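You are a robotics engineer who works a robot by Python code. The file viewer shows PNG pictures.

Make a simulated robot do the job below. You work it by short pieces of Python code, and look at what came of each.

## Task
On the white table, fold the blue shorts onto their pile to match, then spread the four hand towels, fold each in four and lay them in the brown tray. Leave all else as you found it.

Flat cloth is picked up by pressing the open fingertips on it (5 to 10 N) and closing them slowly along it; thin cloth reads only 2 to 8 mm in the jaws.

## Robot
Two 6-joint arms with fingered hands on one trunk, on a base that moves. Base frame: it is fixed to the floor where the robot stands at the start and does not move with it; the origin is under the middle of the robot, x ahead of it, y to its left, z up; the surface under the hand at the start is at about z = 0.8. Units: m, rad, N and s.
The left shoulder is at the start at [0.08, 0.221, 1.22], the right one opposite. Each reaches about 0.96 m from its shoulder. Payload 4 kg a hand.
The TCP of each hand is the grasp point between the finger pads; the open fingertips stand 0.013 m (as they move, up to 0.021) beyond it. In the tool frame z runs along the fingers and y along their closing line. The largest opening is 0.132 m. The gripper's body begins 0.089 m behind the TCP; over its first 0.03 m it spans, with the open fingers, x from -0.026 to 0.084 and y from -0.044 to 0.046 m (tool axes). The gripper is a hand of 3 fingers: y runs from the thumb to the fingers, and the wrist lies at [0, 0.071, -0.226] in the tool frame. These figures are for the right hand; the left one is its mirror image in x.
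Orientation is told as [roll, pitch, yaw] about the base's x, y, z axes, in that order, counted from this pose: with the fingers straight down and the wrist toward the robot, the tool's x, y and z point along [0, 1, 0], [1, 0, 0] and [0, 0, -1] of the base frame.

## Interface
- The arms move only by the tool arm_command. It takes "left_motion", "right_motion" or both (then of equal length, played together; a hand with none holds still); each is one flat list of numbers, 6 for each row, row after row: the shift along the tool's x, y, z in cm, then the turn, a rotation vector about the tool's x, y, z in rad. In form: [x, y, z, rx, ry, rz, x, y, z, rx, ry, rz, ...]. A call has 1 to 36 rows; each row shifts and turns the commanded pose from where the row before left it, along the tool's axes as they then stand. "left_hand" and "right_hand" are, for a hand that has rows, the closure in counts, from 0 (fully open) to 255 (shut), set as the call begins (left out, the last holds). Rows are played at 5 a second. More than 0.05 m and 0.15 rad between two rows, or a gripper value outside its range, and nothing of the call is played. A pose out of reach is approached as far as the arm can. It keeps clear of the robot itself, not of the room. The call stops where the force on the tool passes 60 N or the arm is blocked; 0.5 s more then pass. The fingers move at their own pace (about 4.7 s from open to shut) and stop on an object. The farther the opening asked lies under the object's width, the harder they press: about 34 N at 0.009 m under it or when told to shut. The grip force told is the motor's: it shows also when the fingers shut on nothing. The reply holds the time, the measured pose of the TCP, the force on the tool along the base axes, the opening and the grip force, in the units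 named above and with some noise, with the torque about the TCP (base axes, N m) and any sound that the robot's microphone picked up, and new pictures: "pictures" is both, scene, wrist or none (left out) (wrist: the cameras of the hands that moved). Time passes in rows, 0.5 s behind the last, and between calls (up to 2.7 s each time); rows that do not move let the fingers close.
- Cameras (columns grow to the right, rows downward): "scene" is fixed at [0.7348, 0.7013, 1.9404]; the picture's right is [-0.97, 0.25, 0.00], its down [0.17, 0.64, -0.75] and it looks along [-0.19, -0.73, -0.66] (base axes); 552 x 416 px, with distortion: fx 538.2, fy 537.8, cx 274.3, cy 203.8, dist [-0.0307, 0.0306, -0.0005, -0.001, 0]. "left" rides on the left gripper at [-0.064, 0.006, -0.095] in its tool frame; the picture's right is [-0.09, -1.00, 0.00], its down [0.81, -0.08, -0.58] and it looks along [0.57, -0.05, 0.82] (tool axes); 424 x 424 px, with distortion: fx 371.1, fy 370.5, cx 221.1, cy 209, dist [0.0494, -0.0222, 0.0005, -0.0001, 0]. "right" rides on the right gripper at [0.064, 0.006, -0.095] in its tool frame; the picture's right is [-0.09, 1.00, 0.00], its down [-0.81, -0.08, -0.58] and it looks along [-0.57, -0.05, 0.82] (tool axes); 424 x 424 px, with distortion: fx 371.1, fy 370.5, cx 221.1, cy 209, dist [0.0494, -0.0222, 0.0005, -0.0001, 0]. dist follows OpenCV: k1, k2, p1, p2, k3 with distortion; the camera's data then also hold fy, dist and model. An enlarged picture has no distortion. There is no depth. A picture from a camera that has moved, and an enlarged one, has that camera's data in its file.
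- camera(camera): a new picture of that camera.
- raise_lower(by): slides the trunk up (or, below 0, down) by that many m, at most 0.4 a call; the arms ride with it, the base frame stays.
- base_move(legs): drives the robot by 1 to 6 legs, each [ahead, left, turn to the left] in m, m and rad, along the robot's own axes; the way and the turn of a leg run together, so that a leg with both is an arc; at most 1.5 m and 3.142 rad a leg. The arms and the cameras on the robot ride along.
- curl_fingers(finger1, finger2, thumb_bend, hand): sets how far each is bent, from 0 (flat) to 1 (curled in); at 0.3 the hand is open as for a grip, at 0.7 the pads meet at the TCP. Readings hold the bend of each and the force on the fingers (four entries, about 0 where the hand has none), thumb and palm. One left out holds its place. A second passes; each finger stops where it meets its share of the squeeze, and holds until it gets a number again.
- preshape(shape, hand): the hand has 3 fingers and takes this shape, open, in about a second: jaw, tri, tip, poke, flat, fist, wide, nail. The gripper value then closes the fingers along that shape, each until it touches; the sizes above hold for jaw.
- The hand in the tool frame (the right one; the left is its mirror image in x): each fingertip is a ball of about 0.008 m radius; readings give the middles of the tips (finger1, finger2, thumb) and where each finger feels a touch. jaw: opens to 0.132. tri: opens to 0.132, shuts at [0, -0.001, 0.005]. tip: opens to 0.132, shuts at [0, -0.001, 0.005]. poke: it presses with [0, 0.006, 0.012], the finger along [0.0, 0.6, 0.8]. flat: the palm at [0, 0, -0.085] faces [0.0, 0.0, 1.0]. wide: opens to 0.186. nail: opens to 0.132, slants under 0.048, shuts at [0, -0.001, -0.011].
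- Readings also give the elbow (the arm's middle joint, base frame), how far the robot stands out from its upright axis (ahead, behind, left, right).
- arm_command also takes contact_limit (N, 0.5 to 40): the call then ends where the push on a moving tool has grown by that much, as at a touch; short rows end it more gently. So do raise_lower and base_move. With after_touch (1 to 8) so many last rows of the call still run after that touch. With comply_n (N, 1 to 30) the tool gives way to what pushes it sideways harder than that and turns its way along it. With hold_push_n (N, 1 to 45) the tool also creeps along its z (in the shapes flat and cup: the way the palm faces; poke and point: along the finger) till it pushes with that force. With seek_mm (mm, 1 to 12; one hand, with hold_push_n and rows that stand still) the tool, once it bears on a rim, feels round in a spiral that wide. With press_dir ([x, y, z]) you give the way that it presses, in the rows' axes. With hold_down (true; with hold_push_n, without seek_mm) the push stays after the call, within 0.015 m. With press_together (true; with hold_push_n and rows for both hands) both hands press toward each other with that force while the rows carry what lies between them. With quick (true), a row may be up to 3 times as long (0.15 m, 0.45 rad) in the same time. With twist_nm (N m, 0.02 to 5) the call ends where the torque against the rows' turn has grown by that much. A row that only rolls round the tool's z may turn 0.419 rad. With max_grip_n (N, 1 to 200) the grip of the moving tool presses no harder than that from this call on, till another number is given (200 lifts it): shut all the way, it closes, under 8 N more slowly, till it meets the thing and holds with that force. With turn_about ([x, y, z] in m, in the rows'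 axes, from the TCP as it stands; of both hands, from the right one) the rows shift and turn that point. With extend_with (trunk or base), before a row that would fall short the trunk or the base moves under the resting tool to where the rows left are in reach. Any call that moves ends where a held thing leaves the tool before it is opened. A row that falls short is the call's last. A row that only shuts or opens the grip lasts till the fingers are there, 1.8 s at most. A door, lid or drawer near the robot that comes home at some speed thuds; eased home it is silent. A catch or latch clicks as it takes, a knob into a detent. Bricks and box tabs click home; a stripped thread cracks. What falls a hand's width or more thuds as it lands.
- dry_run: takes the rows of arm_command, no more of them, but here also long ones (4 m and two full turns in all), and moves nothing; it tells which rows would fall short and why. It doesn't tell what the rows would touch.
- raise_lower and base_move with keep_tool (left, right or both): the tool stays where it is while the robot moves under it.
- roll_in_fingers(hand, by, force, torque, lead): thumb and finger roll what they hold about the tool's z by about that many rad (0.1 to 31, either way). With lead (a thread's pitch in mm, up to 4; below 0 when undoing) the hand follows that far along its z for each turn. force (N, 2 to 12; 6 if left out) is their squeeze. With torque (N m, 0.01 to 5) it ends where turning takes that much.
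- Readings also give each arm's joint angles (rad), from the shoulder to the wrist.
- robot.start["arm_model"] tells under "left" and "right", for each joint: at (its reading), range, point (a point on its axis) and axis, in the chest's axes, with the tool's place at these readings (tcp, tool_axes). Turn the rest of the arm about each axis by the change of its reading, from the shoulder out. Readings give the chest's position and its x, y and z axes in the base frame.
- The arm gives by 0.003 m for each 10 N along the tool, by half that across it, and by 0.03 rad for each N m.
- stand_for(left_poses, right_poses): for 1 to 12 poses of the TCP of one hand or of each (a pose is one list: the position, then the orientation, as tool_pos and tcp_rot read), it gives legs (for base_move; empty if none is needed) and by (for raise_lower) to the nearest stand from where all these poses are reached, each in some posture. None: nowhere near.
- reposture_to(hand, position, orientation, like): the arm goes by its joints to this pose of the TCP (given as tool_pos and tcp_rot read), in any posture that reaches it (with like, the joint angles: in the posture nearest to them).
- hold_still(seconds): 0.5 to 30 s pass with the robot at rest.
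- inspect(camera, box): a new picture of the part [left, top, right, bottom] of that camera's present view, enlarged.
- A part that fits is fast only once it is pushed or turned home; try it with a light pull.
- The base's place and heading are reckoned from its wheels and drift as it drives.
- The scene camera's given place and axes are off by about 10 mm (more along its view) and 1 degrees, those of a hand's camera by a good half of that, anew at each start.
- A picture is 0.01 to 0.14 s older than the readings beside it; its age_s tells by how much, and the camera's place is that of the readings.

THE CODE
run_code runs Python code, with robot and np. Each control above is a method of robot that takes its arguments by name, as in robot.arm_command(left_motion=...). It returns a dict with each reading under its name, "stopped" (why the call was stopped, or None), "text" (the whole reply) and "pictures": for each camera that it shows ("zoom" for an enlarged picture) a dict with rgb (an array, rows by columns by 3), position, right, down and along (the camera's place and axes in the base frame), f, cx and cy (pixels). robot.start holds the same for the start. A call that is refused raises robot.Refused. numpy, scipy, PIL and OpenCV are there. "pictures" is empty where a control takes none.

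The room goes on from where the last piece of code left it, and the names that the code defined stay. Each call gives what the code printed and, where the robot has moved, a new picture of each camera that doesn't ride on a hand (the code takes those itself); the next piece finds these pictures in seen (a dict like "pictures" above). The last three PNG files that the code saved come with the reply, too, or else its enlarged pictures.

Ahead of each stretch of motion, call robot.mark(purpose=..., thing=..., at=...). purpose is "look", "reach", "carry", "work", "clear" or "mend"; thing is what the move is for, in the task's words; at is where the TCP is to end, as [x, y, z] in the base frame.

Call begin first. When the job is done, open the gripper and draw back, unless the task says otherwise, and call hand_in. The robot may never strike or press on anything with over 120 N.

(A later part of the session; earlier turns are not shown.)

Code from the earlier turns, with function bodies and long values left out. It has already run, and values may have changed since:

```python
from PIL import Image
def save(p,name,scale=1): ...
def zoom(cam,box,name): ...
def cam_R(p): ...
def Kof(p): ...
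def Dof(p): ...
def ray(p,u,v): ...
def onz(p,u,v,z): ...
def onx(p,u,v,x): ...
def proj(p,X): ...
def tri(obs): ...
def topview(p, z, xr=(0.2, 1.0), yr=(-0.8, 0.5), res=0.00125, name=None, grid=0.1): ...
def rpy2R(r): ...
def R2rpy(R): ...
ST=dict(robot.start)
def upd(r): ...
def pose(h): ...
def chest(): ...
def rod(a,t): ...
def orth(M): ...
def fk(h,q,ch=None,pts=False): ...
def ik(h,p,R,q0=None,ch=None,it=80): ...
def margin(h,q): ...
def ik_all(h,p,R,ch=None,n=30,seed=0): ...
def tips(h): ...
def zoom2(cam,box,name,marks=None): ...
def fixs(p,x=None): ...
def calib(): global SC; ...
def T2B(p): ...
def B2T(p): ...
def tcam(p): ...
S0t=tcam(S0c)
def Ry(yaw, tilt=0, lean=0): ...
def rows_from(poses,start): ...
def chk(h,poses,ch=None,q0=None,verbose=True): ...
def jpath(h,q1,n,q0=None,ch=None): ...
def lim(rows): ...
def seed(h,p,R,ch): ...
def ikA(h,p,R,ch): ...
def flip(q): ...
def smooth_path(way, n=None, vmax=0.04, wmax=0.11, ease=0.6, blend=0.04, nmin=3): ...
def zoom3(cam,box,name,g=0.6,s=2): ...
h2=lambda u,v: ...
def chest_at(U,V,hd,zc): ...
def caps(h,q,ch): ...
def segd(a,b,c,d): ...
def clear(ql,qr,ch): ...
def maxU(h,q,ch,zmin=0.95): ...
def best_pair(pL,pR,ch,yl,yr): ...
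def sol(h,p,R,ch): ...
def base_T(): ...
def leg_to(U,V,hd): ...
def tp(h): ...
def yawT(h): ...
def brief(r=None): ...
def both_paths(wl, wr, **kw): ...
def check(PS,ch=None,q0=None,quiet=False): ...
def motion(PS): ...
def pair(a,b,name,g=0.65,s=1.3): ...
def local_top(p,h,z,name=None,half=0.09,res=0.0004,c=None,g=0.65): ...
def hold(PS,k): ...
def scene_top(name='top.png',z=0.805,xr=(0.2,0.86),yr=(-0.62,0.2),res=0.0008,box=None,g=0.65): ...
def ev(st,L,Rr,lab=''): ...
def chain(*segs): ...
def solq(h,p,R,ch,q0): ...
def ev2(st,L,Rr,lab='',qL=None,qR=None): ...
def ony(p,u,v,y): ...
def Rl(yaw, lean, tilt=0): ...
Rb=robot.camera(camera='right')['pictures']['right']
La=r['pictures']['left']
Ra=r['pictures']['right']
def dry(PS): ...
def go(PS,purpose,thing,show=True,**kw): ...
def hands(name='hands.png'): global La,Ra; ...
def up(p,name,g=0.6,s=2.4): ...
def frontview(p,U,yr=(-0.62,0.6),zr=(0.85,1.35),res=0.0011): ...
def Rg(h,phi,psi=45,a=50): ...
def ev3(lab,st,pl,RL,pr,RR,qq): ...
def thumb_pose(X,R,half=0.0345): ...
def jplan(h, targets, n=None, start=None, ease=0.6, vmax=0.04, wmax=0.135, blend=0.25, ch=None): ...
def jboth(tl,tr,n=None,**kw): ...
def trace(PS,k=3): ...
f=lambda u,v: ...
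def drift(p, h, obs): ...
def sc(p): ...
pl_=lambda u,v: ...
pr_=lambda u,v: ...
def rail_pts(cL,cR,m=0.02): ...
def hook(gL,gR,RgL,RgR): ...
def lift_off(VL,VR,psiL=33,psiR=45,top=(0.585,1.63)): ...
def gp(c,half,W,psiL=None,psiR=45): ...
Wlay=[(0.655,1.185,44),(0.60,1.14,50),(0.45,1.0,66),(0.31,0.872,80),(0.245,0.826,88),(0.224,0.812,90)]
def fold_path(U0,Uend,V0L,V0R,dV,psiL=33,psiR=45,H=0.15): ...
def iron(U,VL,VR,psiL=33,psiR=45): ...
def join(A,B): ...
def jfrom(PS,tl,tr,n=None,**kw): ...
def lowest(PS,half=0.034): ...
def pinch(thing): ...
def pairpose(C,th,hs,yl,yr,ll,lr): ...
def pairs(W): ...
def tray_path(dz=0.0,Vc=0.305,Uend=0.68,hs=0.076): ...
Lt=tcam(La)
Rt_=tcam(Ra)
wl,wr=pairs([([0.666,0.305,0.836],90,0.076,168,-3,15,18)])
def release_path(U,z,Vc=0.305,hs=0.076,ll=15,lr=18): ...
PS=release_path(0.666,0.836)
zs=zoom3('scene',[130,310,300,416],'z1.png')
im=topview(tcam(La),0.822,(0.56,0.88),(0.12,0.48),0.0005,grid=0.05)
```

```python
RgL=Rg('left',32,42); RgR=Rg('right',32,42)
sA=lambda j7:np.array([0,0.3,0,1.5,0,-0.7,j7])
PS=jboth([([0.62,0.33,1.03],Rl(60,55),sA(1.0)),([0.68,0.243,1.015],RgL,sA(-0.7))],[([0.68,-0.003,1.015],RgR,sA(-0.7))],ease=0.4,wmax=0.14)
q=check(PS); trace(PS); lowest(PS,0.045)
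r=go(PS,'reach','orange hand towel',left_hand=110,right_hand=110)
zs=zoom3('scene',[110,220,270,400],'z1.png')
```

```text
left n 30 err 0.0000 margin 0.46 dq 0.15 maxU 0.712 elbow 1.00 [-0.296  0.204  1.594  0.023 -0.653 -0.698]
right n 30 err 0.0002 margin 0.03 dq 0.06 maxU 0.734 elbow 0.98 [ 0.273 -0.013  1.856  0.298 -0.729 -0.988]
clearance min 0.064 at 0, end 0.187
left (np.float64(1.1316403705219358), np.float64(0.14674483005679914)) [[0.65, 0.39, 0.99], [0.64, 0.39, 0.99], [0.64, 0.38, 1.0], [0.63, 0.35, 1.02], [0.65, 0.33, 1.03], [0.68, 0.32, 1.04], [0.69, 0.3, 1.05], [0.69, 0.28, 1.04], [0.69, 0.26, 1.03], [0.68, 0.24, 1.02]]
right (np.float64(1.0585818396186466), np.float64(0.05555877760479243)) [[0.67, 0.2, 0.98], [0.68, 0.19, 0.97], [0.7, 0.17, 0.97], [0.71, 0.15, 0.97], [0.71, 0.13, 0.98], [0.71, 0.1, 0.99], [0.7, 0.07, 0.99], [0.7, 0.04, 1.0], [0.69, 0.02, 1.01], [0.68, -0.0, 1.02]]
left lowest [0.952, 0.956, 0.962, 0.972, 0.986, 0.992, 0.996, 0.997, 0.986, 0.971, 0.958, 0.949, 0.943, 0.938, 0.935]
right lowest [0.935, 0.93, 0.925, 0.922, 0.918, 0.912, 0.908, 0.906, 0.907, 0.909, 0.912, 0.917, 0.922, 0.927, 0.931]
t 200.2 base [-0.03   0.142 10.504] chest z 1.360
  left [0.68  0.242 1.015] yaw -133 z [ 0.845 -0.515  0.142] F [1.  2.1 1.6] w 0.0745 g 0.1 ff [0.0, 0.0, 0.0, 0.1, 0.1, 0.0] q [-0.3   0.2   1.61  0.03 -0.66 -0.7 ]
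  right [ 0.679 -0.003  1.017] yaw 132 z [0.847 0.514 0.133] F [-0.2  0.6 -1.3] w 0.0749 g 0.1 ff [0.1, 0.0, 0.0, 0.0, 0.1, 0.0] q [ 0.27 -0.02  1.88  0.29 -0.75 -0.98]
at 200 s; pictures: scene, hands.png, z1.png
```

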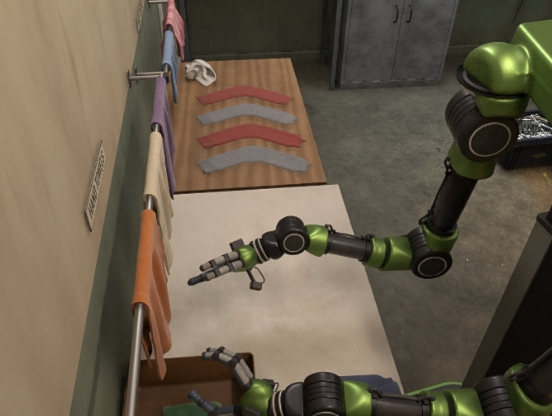

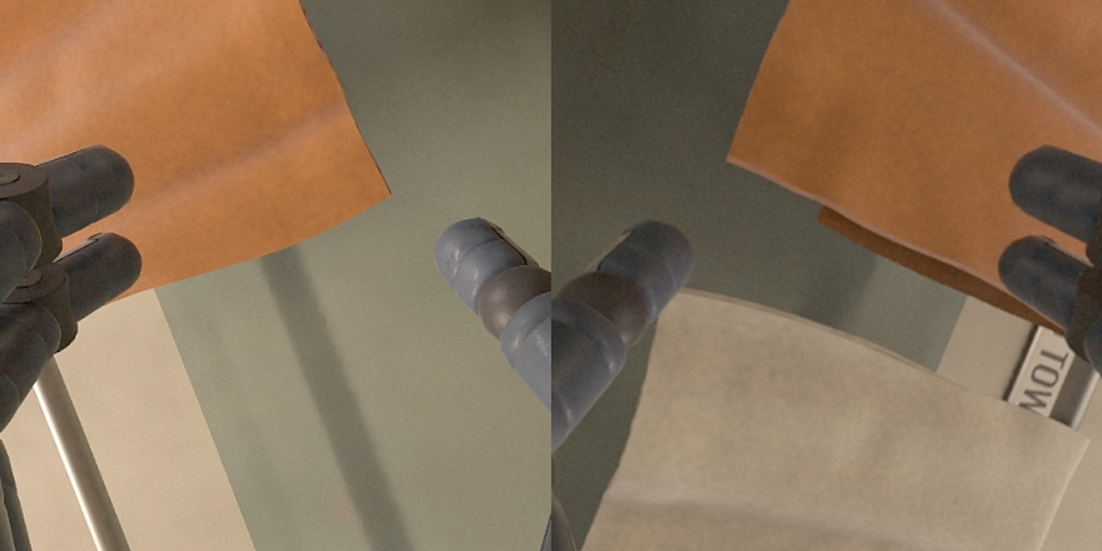

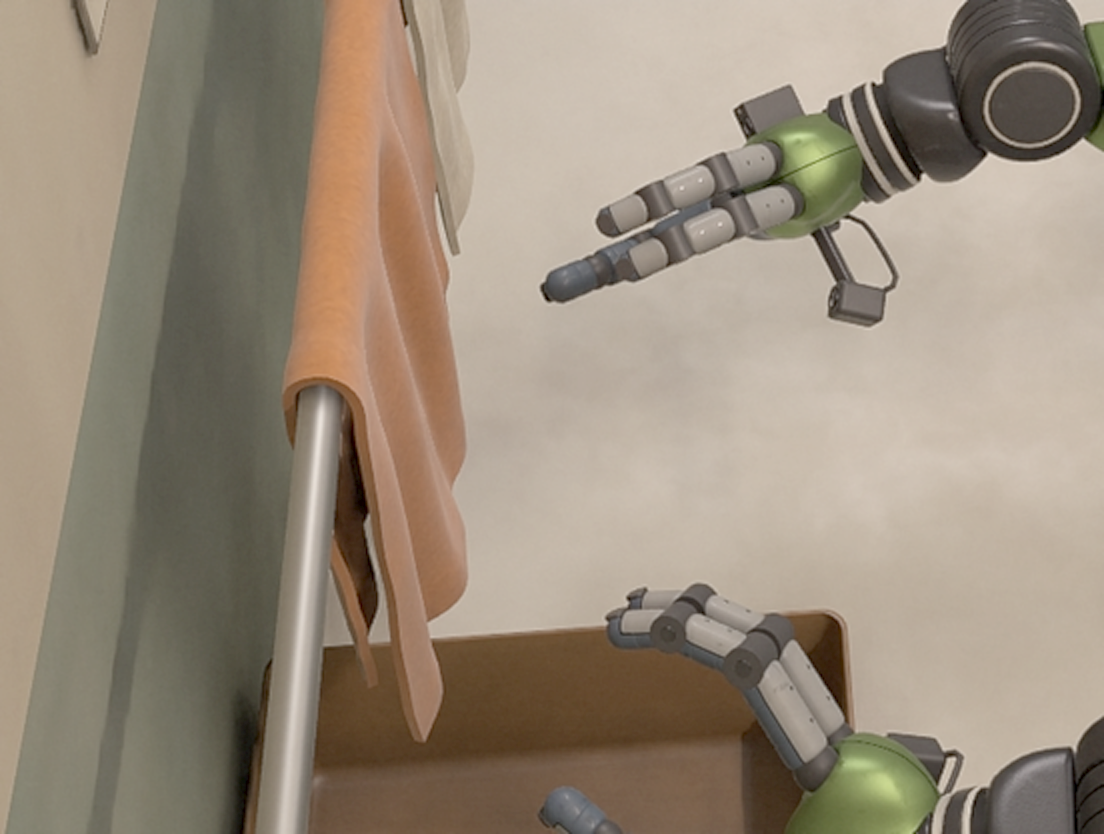

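```python
DR=drift(zs,'right',{2:(565,284)}); DL=drift(zs,'left',{2:(561,807)})
D=DL; print('L',tri([(sc(zs),*h2(422,742)),(tcam(La),*pl_(390,195))]))
D=DR; print('R',tri([(sc(zs),*h2(447,287)),(tcam(Ra),*pr_(727,160))]),'beige L',tri([(sc(zs),*h2(457,254)),(tcam(Ra),*pr_(661,290))]))
for U in [0.75,0.76,0.77]: print(onx(tcam(Ra),*pr_(727,160),U),(proj(sc(zs),onx(tcam(Ra),*pr_(727,160),U))[0]*2))
print(tri([(tcam(Rb),*pr_(790,362)),(tcam(Ra),*pr_(727,160))]))
```

```text
drift [[ 0.003 -0.008  0.   ]]
drift [[ 0.004 -0.005  0.   ]]
L (array([0.757, 0.235, 0.999]), [array([ 0.1, -1.6]), array([2. , 1.5])])
R (array([0.756, 0.008, 1.001]), [array([ 0.6, 11.9]), array([ 8.8, 23.8])]) beige L (array([ 0.755, -0.037,  0.989]), [array([-0.3,  1.7]), array([1.5, 3.5])])
[0.75  0.016 0.993] [461.488 333.149]
[0.76  0.017 0.994] [440.425 334.87 ]
[0.77  0.018 0.995] [419.277 336.598]
(array([0.759, 0.014, 0.99 ]), [array([-1.1,  3.9]), array([-11.4,   2.7])])
at 200 s; pictures: none, as the robot has not moved
```

```python
gL,gR=rail_pts([0.757,0.235,0.999],[0.757,0.017,0.993])
PS=hook(gL,gR,RgL,RgR); q=check(PS)
r=go(PS,'reach','orange hand towel')
```

```text
left n 11 err 0.0002 margin 0.99 dq 0.06 maxU 0.779 elbow 1.00 [-0.352  0.435  1.333 -0.063 -0.625 -0.604]
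right n 11 err 0.0002 margin 0.72 dq 0.05 maxU 0.779 elbow 0.99 [ 0.14   0.192  1.667  0.116 -0.718 -0.794]
clearance min 0.095 at 10, end 0.095
t 202.9 base [-0.03   0.142 10.504] chest z 1.360
  left [0.756 0.203 1.041] yaw -132 z [ 0.851 -0.506  0.142] F [0.9 2.3 1.1] w 0.0745 g 0.1 ff [0.0, 0.0, 0.1, 0.0, 0.0, 0.0] q [-0.36  0.43  1.35 -0.08 -0.64 -0.59]
  right [0.755 0.049 1.035] yaw 133 z [0.846 0.513 0.144] F [-0.4  0.6 -2.1] w 0.0749 g 0.0 ff [0.1, 0.1, 0.1, 0.0, 0.0, 0.0] q [ 0.14  0.18  1.68  0.12 -0.72 -0.79]
at 203 s; pictures: scene, hands.png
```

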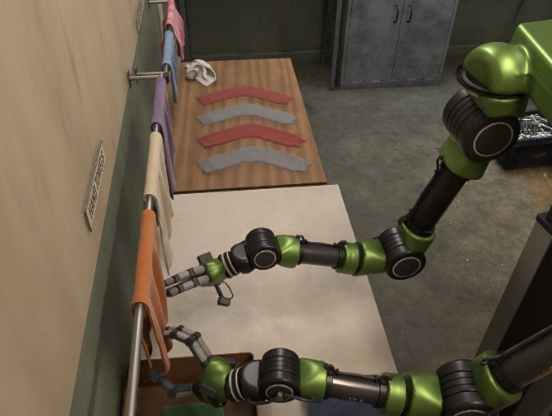

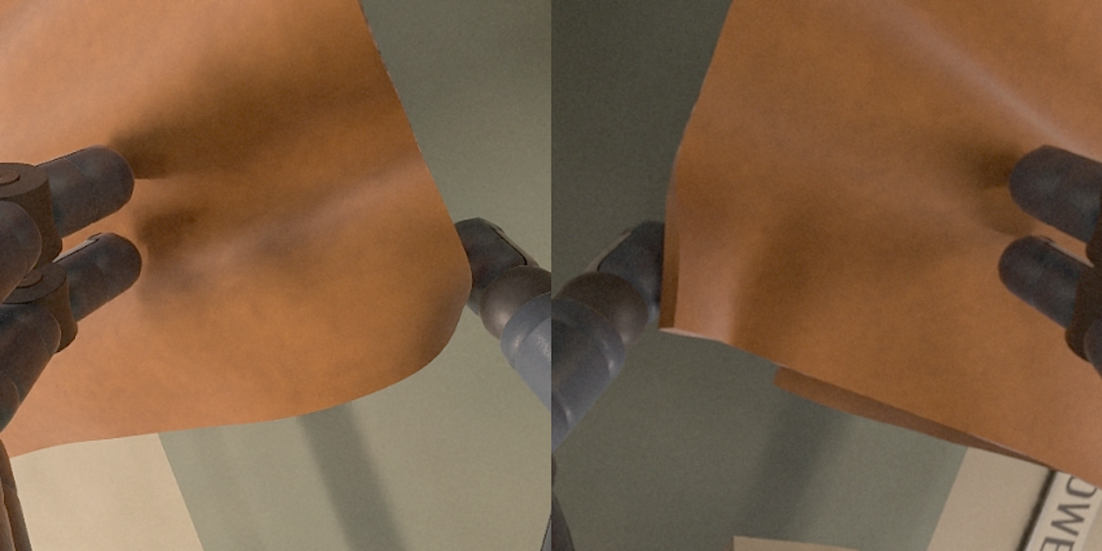

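```python
zs=zoom3('scene',[125,320,215,410],'z1.png'); z2=zoom3('left',[270,130,424,320],'z2.png')
```

```text
at 203 s; pictures: z1.png, z2.png
```

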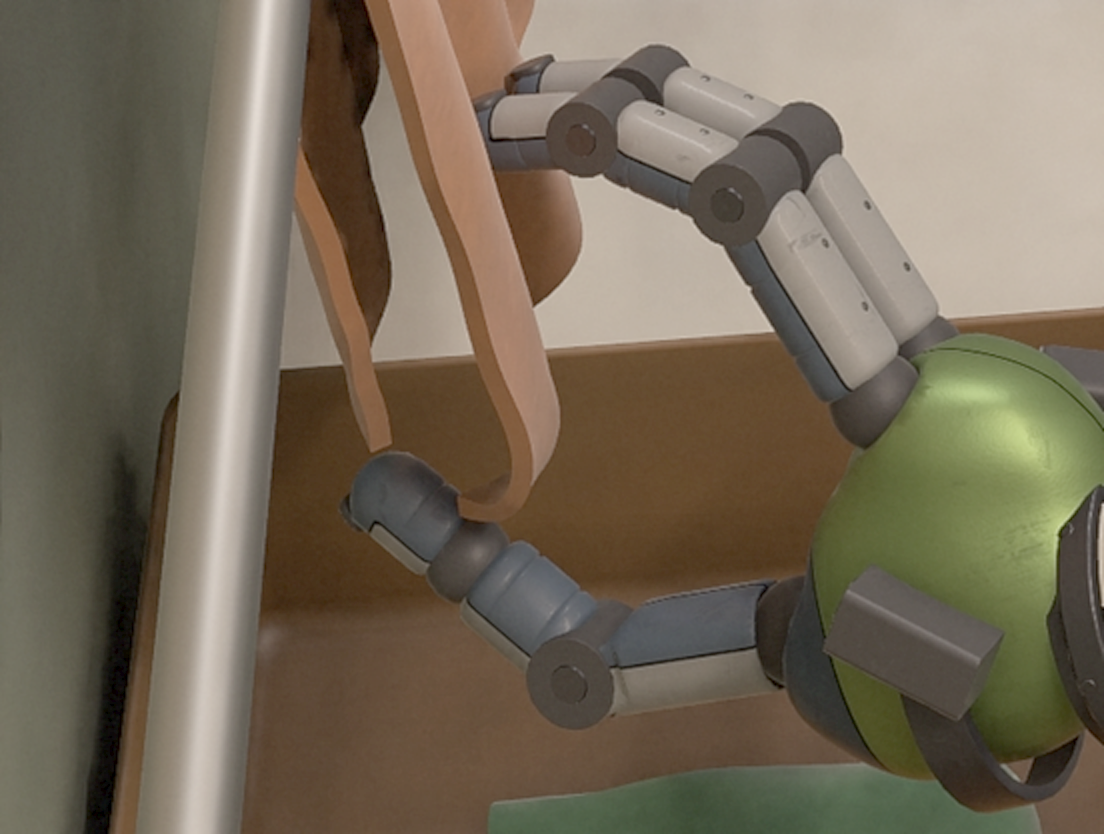

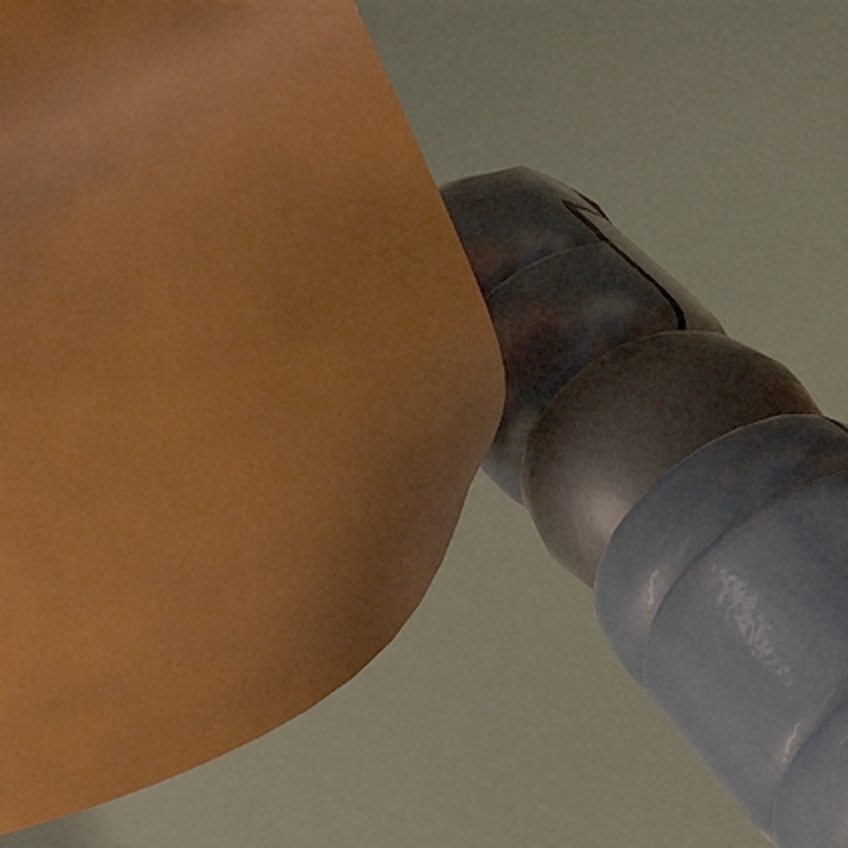

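```python
import inspect as _insp
print('Wlay',Wlay)
hands()
```

```text
Wlay [(0.655, 1.185, 44), (0.6, 1.14, 50), (0.45, 1.0, 66), (0.31, 0.872, 80), (0.245, 0.826, 88), (0.224, 0.812, 90)]
at 203 s; pictures: hands.png
```

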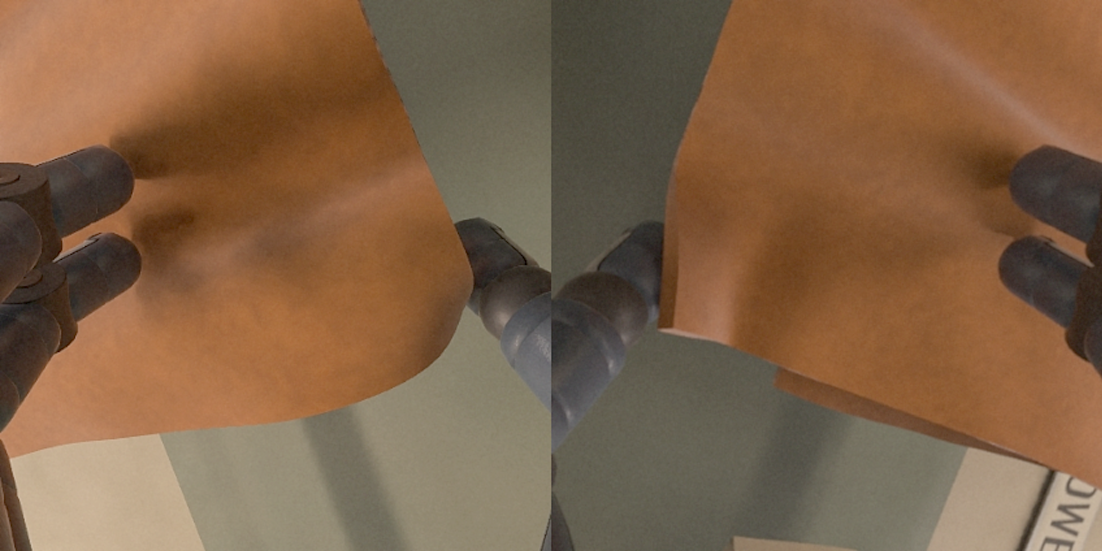

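```python
print(B2T(tips('left')), B2T(tips('right')))
uv=proj(S0t,np.array([[0.757,0.22,1.02]]))[0]; print(uv)
box=[int(uv[0]-45),int(uv[1]-35),int(uv[0]+45),int(uv[1]+35)]
z=zoom3('scene',box,'z.png',g=0.6,s=2)
z2=zoom3('left',[250,120,424,300],'z2.png',g=0.6,s=2)
```

```text
[[0.738 0.173 1.071]
 [0.746 0.19  1.085]
 [0.776 0.222 1.004]] [[0.738 0.08  1.065]
 [0.747 0.062 1.08 ]
 [0.777 0.031 0.999]]
[162.673 368.763]
at 203 s; pictures: z.png, z2.png
```

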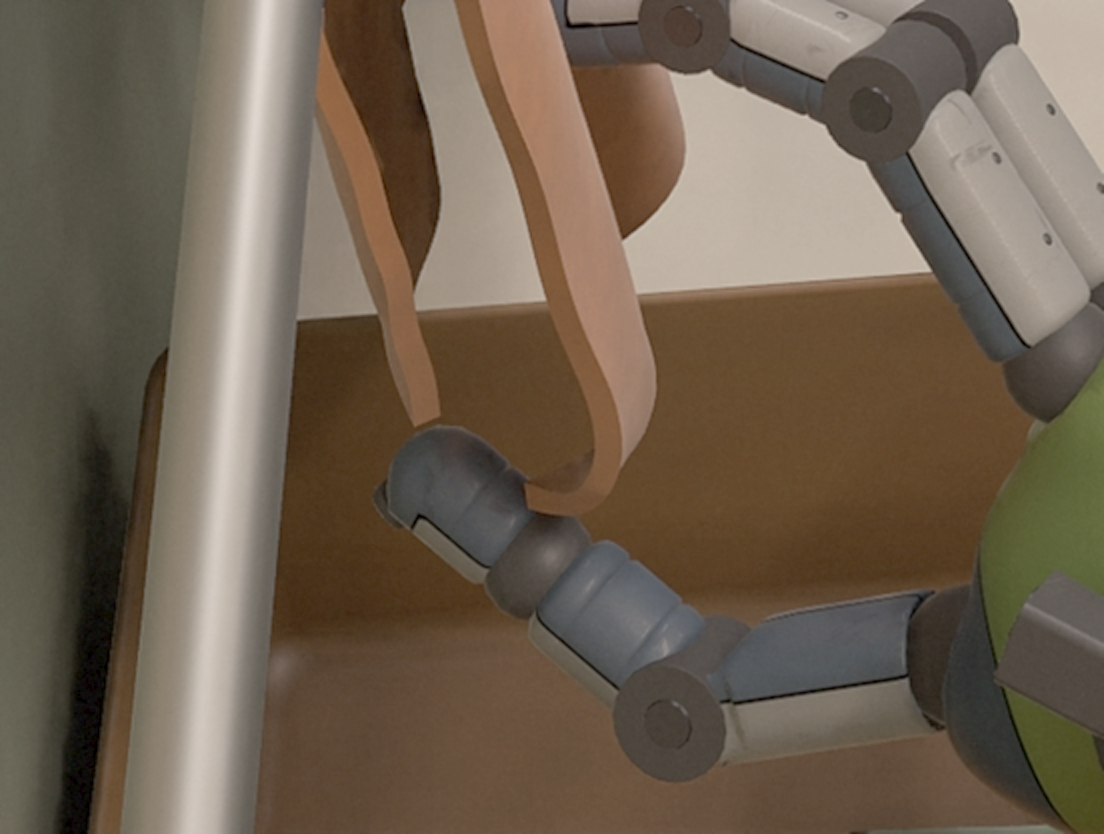

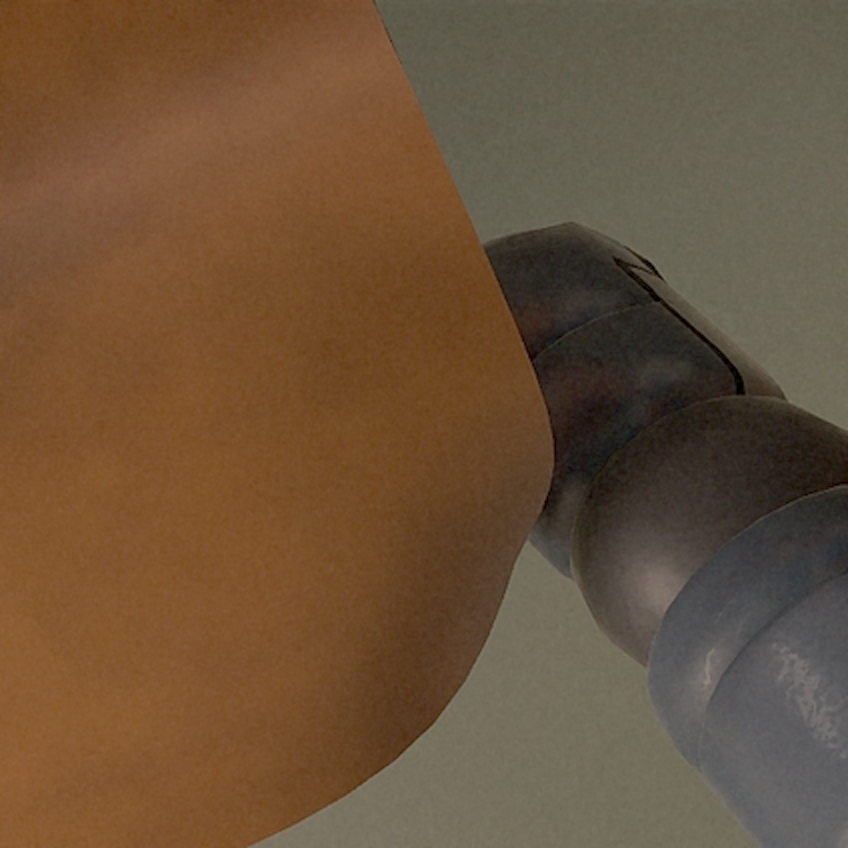

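```python
PS=chain(([(np.array([0.759,0.206,1.028]),RgL)],None,dict(n=4,ease=0.3)))
go(PS,'mend','orange hand towel')
z=zoom3('scene',box,'z.png',g=0.6,s=2)
print(B2T(tips('left')))
```

```text
t 204.7 base [-0.03   0.142 10.504] chest z 1.360
  left [0.759 0.206 1.029] yaw -133 z [ 0.846 -0.513  0.142] F [1.1 2.  1. ] w 0.0745 g 0.1 ff [0.0, 0.0, 0.1, 0.1, 0.0, 0.1] q [-0.35  0.43  1.31 -0.05 -0.6  -0.62]
  right [0.755 0.049 1.035] yaw 133 z [0.846 0.513 0.144] F [-0.4  0.5 -1.9] w 0.0749 g 0.0 ff [0.0, 0.0, 0.0, 0.0, 0.1, 0.0] q [ 0.14  0.18  1.68  0.12 -0.72 -0.79]
[[0.741 0.175 1.059]
 [0.749 0.193 1.073]
 [0.779 0.224 0.992]]
at 205 s; pictures: scene, hands.png, z.png
```

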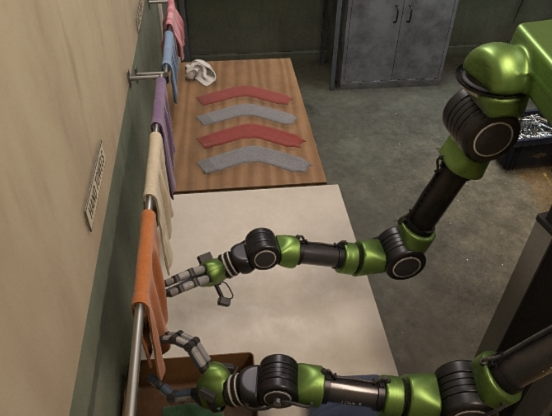

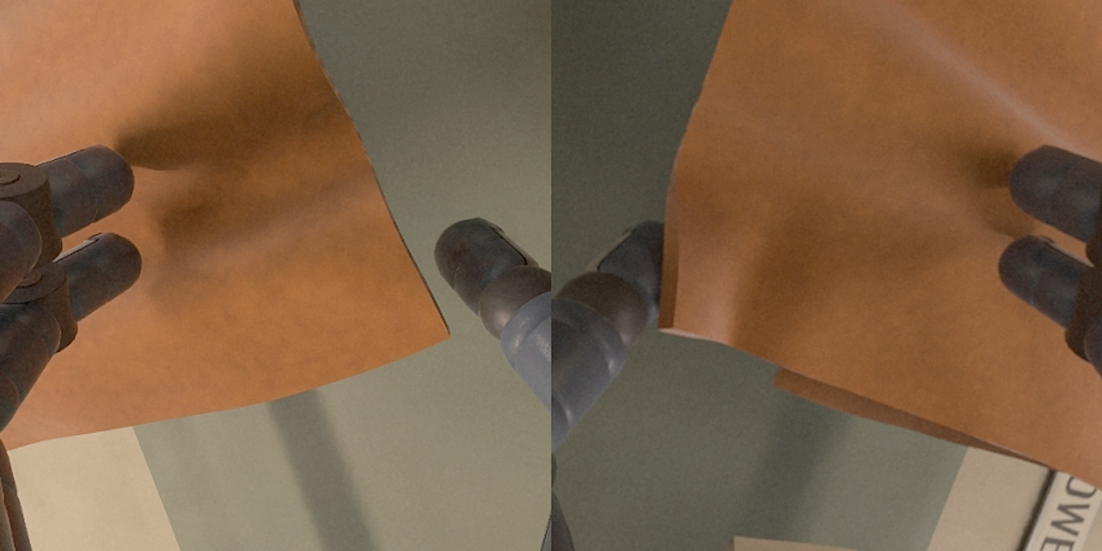

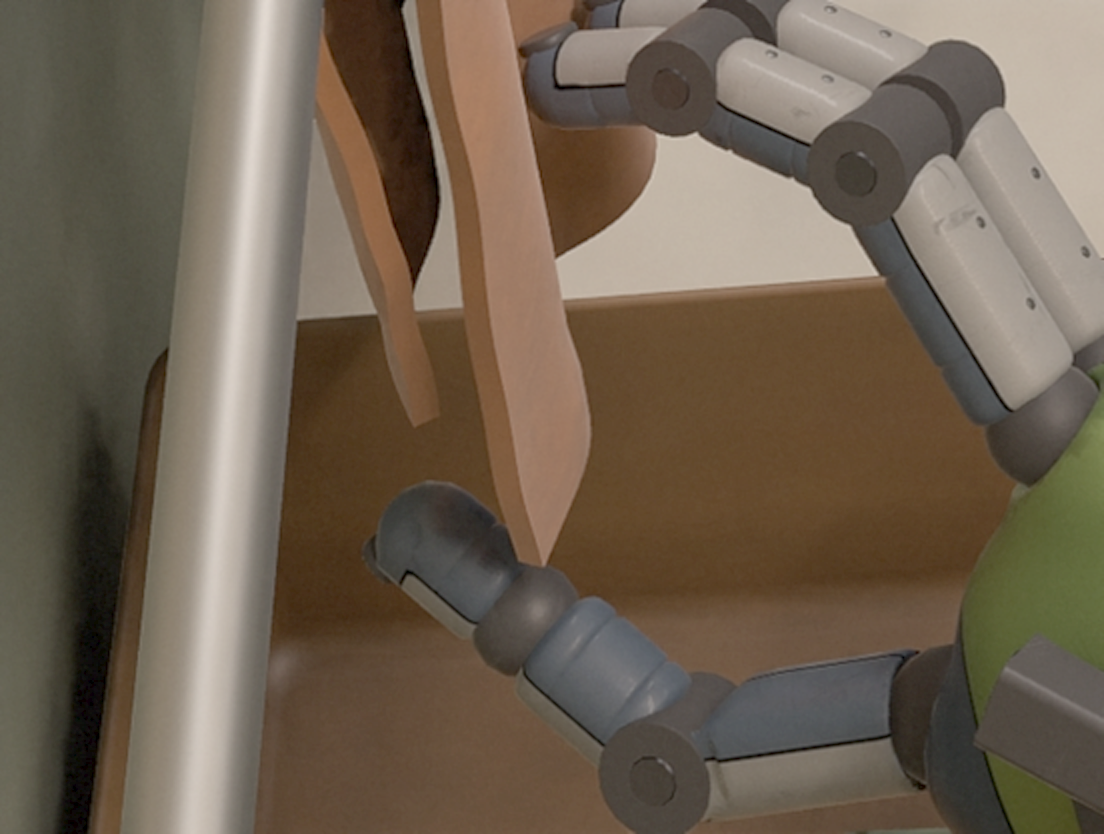

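```python
PL=tcam(La); zs=tcam(z)
X,e=tri([(PL,*pl_(449,335)),(zs,*h2(540,565))]); print('corner',X,e)
Xt,e=tri([(PL,*pl_(467,252)),(zs,*h2(432,535))]); print('thumb',Xt,e, 'told',B2T(tips('left'))[2])
print('corner rel. thumb', X-Xt)
```

```text
corner [0.762 0.233 1.   ] [array([-1.9, -1.6]), array([0.4, 1.9])]
thumb [0.782 0.22  0.991] [array([-0.2, -0.2]), array([ 0., -0.])] told [0.779 0.224 0.992]
corner rel. thumb [-0.019  0.013  0.009]
at 205 s; pictures: none, as the robot has not moved
```

```python
pR=B2T(pose('right')[0]); gRe=gR+[0.003,0,0]
PS=chain(([(np.array([0.763,0.221,1.022]),RgL)],[(pR+(gRe-pR)*4/13,RgR)],dict(n=4,ease=0.0)),
         ([(np.array([0.756,0.218,1.022]),RgL)],[(gRe,RgR)],dict(n=9,ease=0.0)))
go(PS,'reach','orange hand towel',left_hand=255,right_hand=255)
z=zoom3('scene',box,'z.png',g=0.6,s=2)
```

```text
t 208.6 base [-0.03   0.142 10.504] chest z 1.360
  left [0.756 0.219 1.022] yaw -133 z [ 0.844 -0.517  0.141] F [1.3 1.9 1.3] w 0.0000 g 29.7 ff [0.0, 0.1, 0.0, 0.1, 0.1, 0.0] q [-0.32  0.42  1.31 -0.02 -0.58 -0.66]
  right [0.759 0.038 1.013] yaw 133 z [0.846 0.513 0.144] F [-0.1  0.5 -1.5] w 0.0000 g 34.2 ff [0.0, 0.1, 0.0, 0.0, 0.0, 0.0] q [ 0.17  0.18  1.62  0.17 -0.66 -0.85]
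at 209 s; pictures: scene, hands.png, z.png
```

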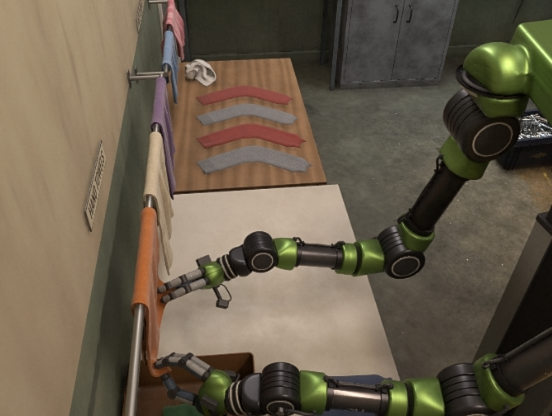

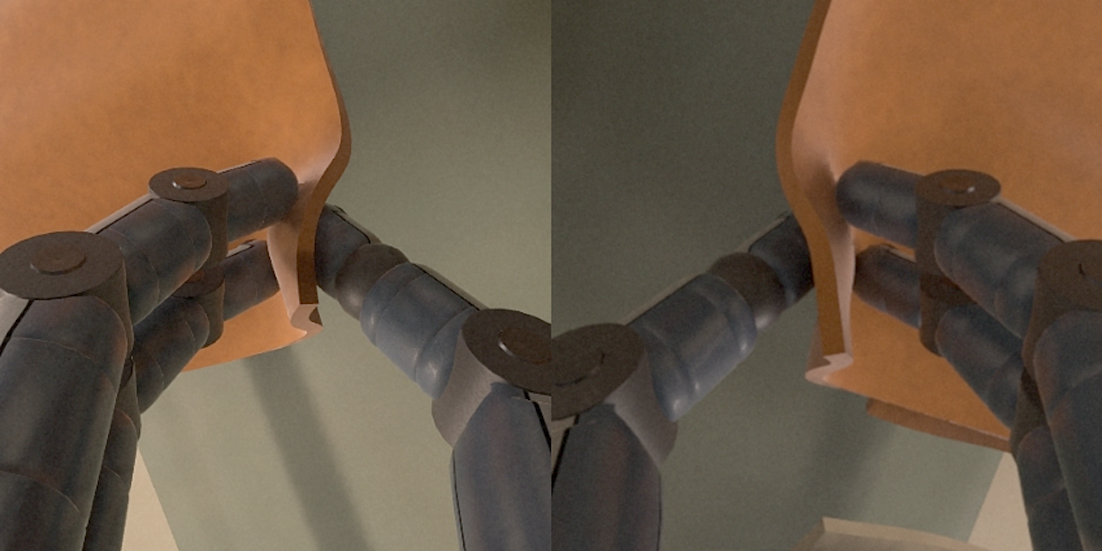

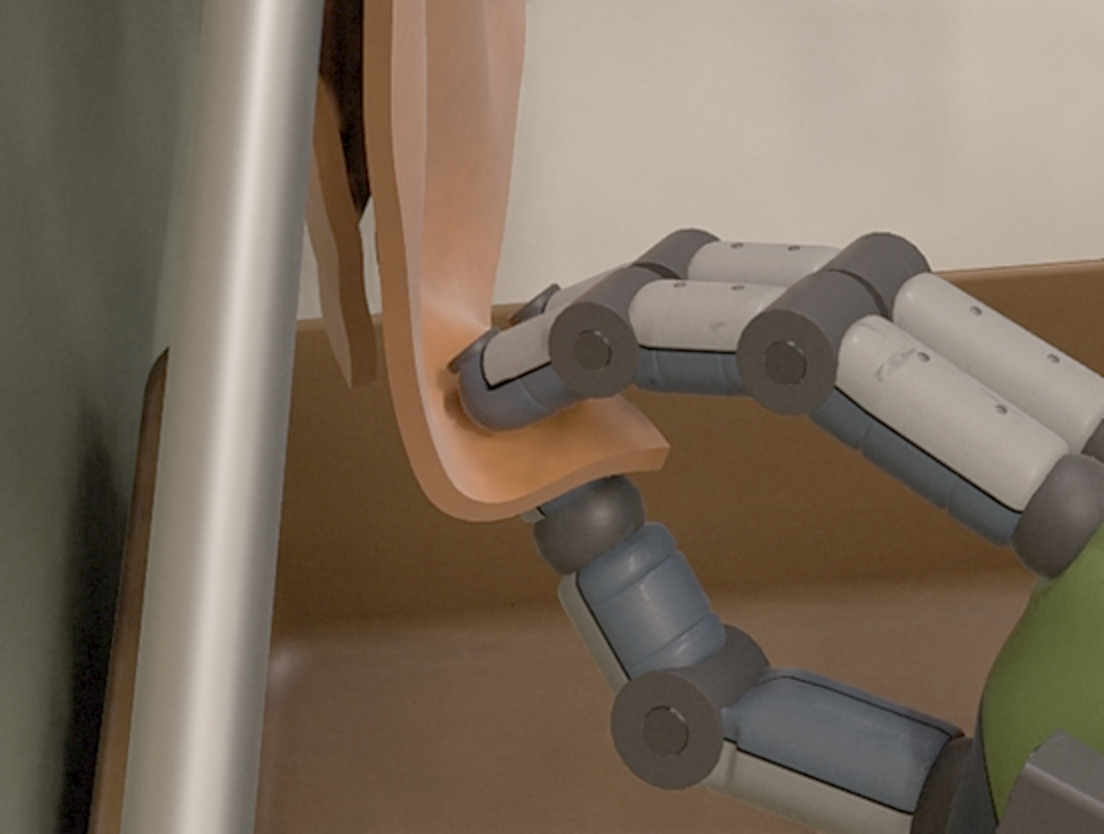

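```python
PS=lift_off(0.216,0.042,42,42)
q=check(PS); print(dry(PS)); print(len(PS['left']))
print(ST['left_joint angles'],ST['right_joint angles'])
```

```text
left n 30 err 0.0002 margin 0.28 dq 0.08 maxU 0.773 elbow 1.01 [-0.377  1.132  2.083 -0.077 -1.722 -0.722]
right n 30 err 0.0002 margin 0.02 dq 0.08 maxU 0.776 elbow 0.99 [ 0.159  1.156  2.323  0.1   -1.986 -0.683]
clearance min 0.116 at 6, end 0.127
True
30
[-0.323, 0.417, 0.0, 1.312, -0.017, -0.579, -0.66] [0.166, 0.185, 0.0, 1.616, 0.166, -0.661, -0.846]
at 209 s; pictures: scene
```

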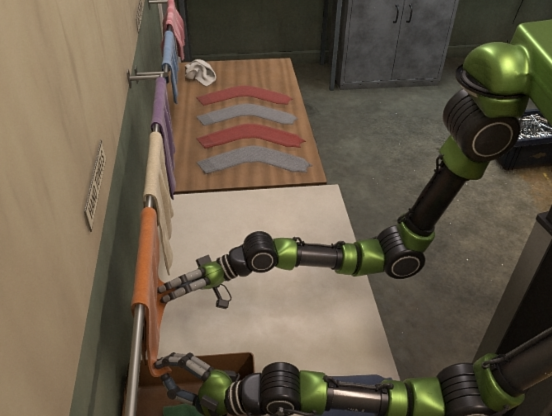

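```python
PS=lift_off(0.216,0.042,42,42,top=(0.597,1.636))
q=check(PS)
go(PS,'carry','orange hand towel')
```

```text
left n 30 err 0.0002 margin 0.31 dq 0.08 maxU 0.773 elbow 1.01 [-0.371  1.15   2.037 -0.07  -1.695 -0.719]
right n 30 err 0.0002 margin 0.05 dq 0.08 maxU 0.776 elbow 0.99 [ 0.16   1.166  2.281  0.1   -1.954 -0.686]
clearance min 0.116 at 6, end 0.127
t 216.6 base [-0.03   0.142 10.504] chest z 1.360
  left [0.595 0.222 1.636] yaw -146 z [ 0.749 -0.51   0.423] F [1.4 2.6 2.2] w 0.0000 g 33.9 ff [0.2, 0.0, 0.0, 0.0, 0.1, 0.1] q [-0.38  1.15  2.06 -0.08 -1.71 -0.72]
  right [0.597 0.038 1.636] yaw 146 z [0.748 0.51  0.424] F [-0.6  1.4 -2.4] w 0.0000 g 33.7 ff [0.0, 0.1, 0.1, 0.1, 0.0, 0.1] q [ 0.15  1.17  2.29  0.09 -1.97 -0.69]
at 217 s; pictures: scene, hands.png
```

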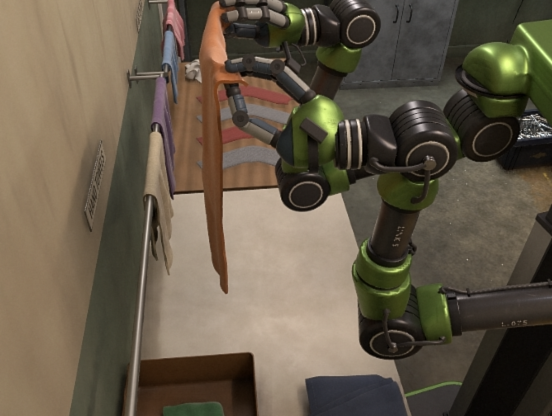

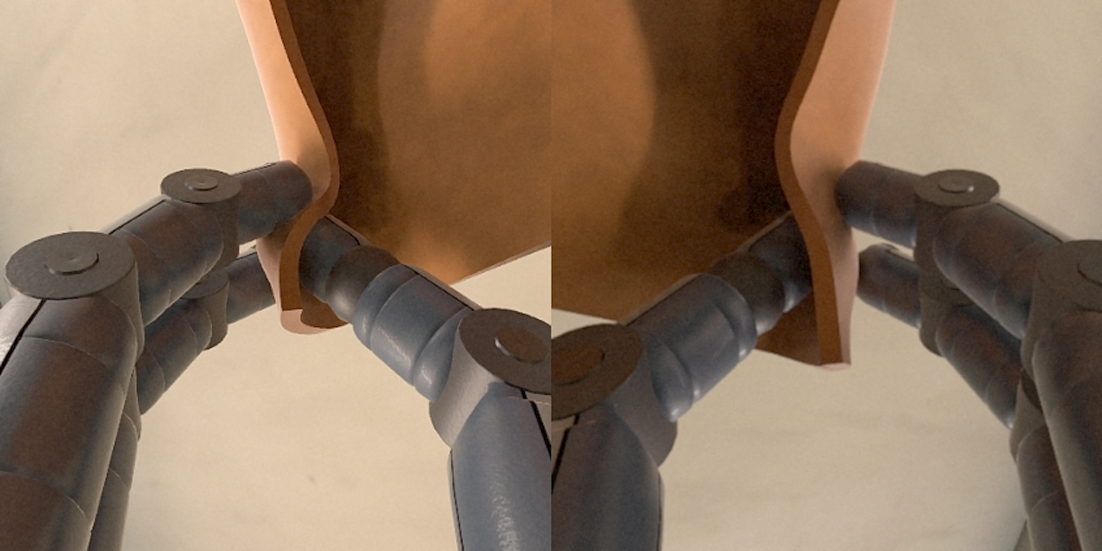

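```python
leg=leg_to(-0.035,-0.08,0); print(leg)
robot.mark(purpose='carry',thing='orange hand towel',at=[float(x) for x in T2B([0.595,-0.11,1.636])])
r=upd(robot.base_move(legs=[leg])); brief(r)
c=-0.085; half=0.092
wl,wr=gp(c,half,[(0.65,1.40,28),(0.675,1.225,42)],42,42)
PS=chain((wl,wr,dict(vmax=0.028,ease=0.7,blend=0.05)))
q=check(PS)
```

```text
[-0.025582375717570594, -0.22130485754049287, -0.18333430342749532]
t 219.3 base [-0.034 -0.081 -0.497] chest z 1.360
  left [ 0.595 -0.12   1.635] yaw -157 z [ 0.64  -0.641  0.424] F [1.7 2.2 1.9] w 0.0000 g 34.0 ff [0.1, 0.0, 0.0, 0.0, 0.1, 0.1] q [-0.38  1.15  2.06 -0.08 -1.71 -0.72]
  right [ 0.561 -0.302  1.636] yaw 135 z [0.831 0.361 0.423] F [-0.8  1.  -2.6] w 0.0000 g 34.0 ff [0.1, 0.0, 0.0, 0.0, 0.0, 0.1] q [ 0.15  1.17  2.29  0.09 -1.97 -0.69]
left n 21 err 0.0002 margin 0.28 dq 0.05 maxU 0.698 elbow 1.03 [-0.115  0.419  2.098  0.017 -1.545 -0.658]
right n 21 err 0.0002 margin 0.05 dq 0.05 maxU 0.698 elbow 1.03 [-0.094  0.421  2.094  0.044 -1.543 -0.676]
clearance min 0.124 at 4, end 0.125
at 219 s; pictures: scene
```

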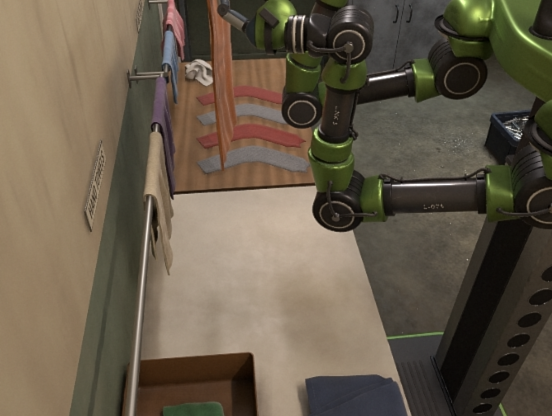

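```python
go(PS,'carry','orange hand towel')
```

```text
t 227.1 base [-0.034 -0.081 -0.497] chest z 1.360
  left [0.674 0.006 1.224] yaw -120 z [ 0.859 -0.513 -0.009] F [1.4 0.4 1. ] w 0.0000 g 34.0 ff [0.1, 0.0, 0.0, 0.0, 0.0, 0.1] q [-0.12  0.42  2.11  0.02 -1.55 -0.66]
  right [ 0.674 -0.177  1.225] yaw 120 z [ 0.858  0.513 -0.009] F [ 0.5  0.9 -1.3] w 0.0000 g 34.1 ff [0.0, 0.0, 0.0, 0.0, 0.1, 0.1] q [-0.09  0.42  2.1   0.04 -1.55 -0.68]
at 227 s; pictures: scene, hands.png
```

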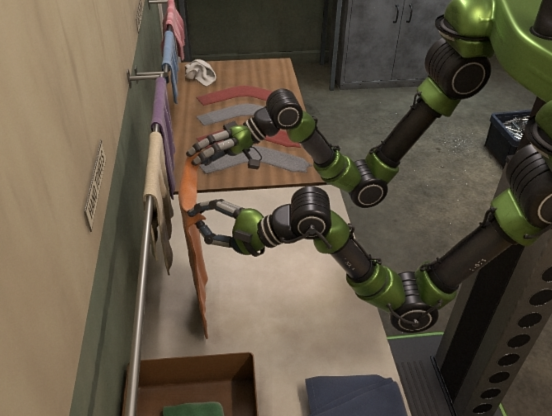

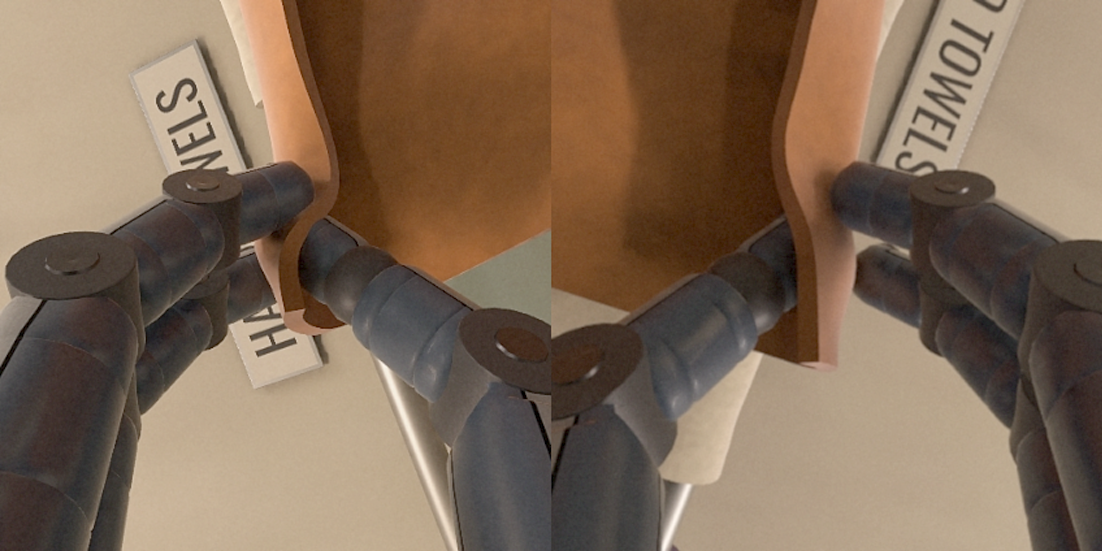

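```python
Wl=Wlay[:-1]+[(0.218,0.818,90)]
wl,wr=gp(c,half,Wl,42,42)
PS=chain((wl,wr,dict(vmax=0.024,wmax=0.08,ease=0.7,blend=0.03)))
q=check(PS); print(dry(PS)); lowest(PS,0.009)
```

```text
left n 33 err 0.0002 margin 0.13 dq 0.06 maxU 0.694 elbow 0.98 [-0.577 -0.82   2.329  0.026 -1.337 -0.154]
right n 33 err 0.0002 margin 0.13 dq 0.06 maxU 0.694 elbow 0.98 [-0.446 -0.833  2.331  0.052 -1.332 -0.301]
clearance min 0.124 at 0, end 0.125
True
left lowest [1.166, 1.151, 1.134, 1.116, 1.092, 1.065, 1.035, 1.003, 0.971, 0.939, 0.908, 0.879, 0.852, 0.83, 0.814, 0.803, 0.799]
right lowest [1.167, 1.152, 1.134, 1.116, 1.093, 1.065, 1.035, 1.003, 0.971, 0.939, 0.908, 0.879, 0.852, 0.83, 0.814, 0.803, 0.799]
at 228 s; pictures: scene
```

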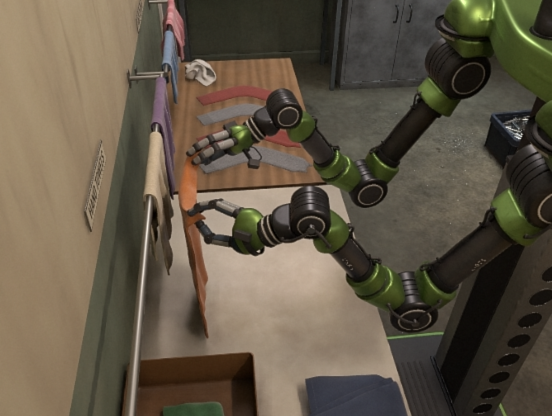

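```python
go(PS,'work','orange hand towel')
p=scene_top('top.png',z=0.806,xr=(0.15,0.8),yr=(-0.35,0.15))
```

```text
t 236.3 base [-0.034 -0.081 -0.497] chest z 1.360
  left [0.22  0.006 0.817] yaw -42 z [ 0.572 -0.512 -0.64 ] F [ 0.6 -0.5  0.2] w 0.0000 g 33.6 ff [0.0, 0.0, 0.0, 0.0, 0.0, 0.0] q [-0.58 -0.82  2.33  0.02 -1.33 -0.15]
  right [ 0.22  -0.178  0.817] yaw 42 z [ 0.571  0.513 -0.64 ] F [ 0.3  0.2 -0.2] w 0.0000 g 33.8 ff [0.0, 0.0, 0.0, 0.0, 0.0, 0.0] q [-0.44 -0.83  2.33  0.05 -1.33 -0.31]
at 236 s; pictures: scene, hands.png, top.png
```

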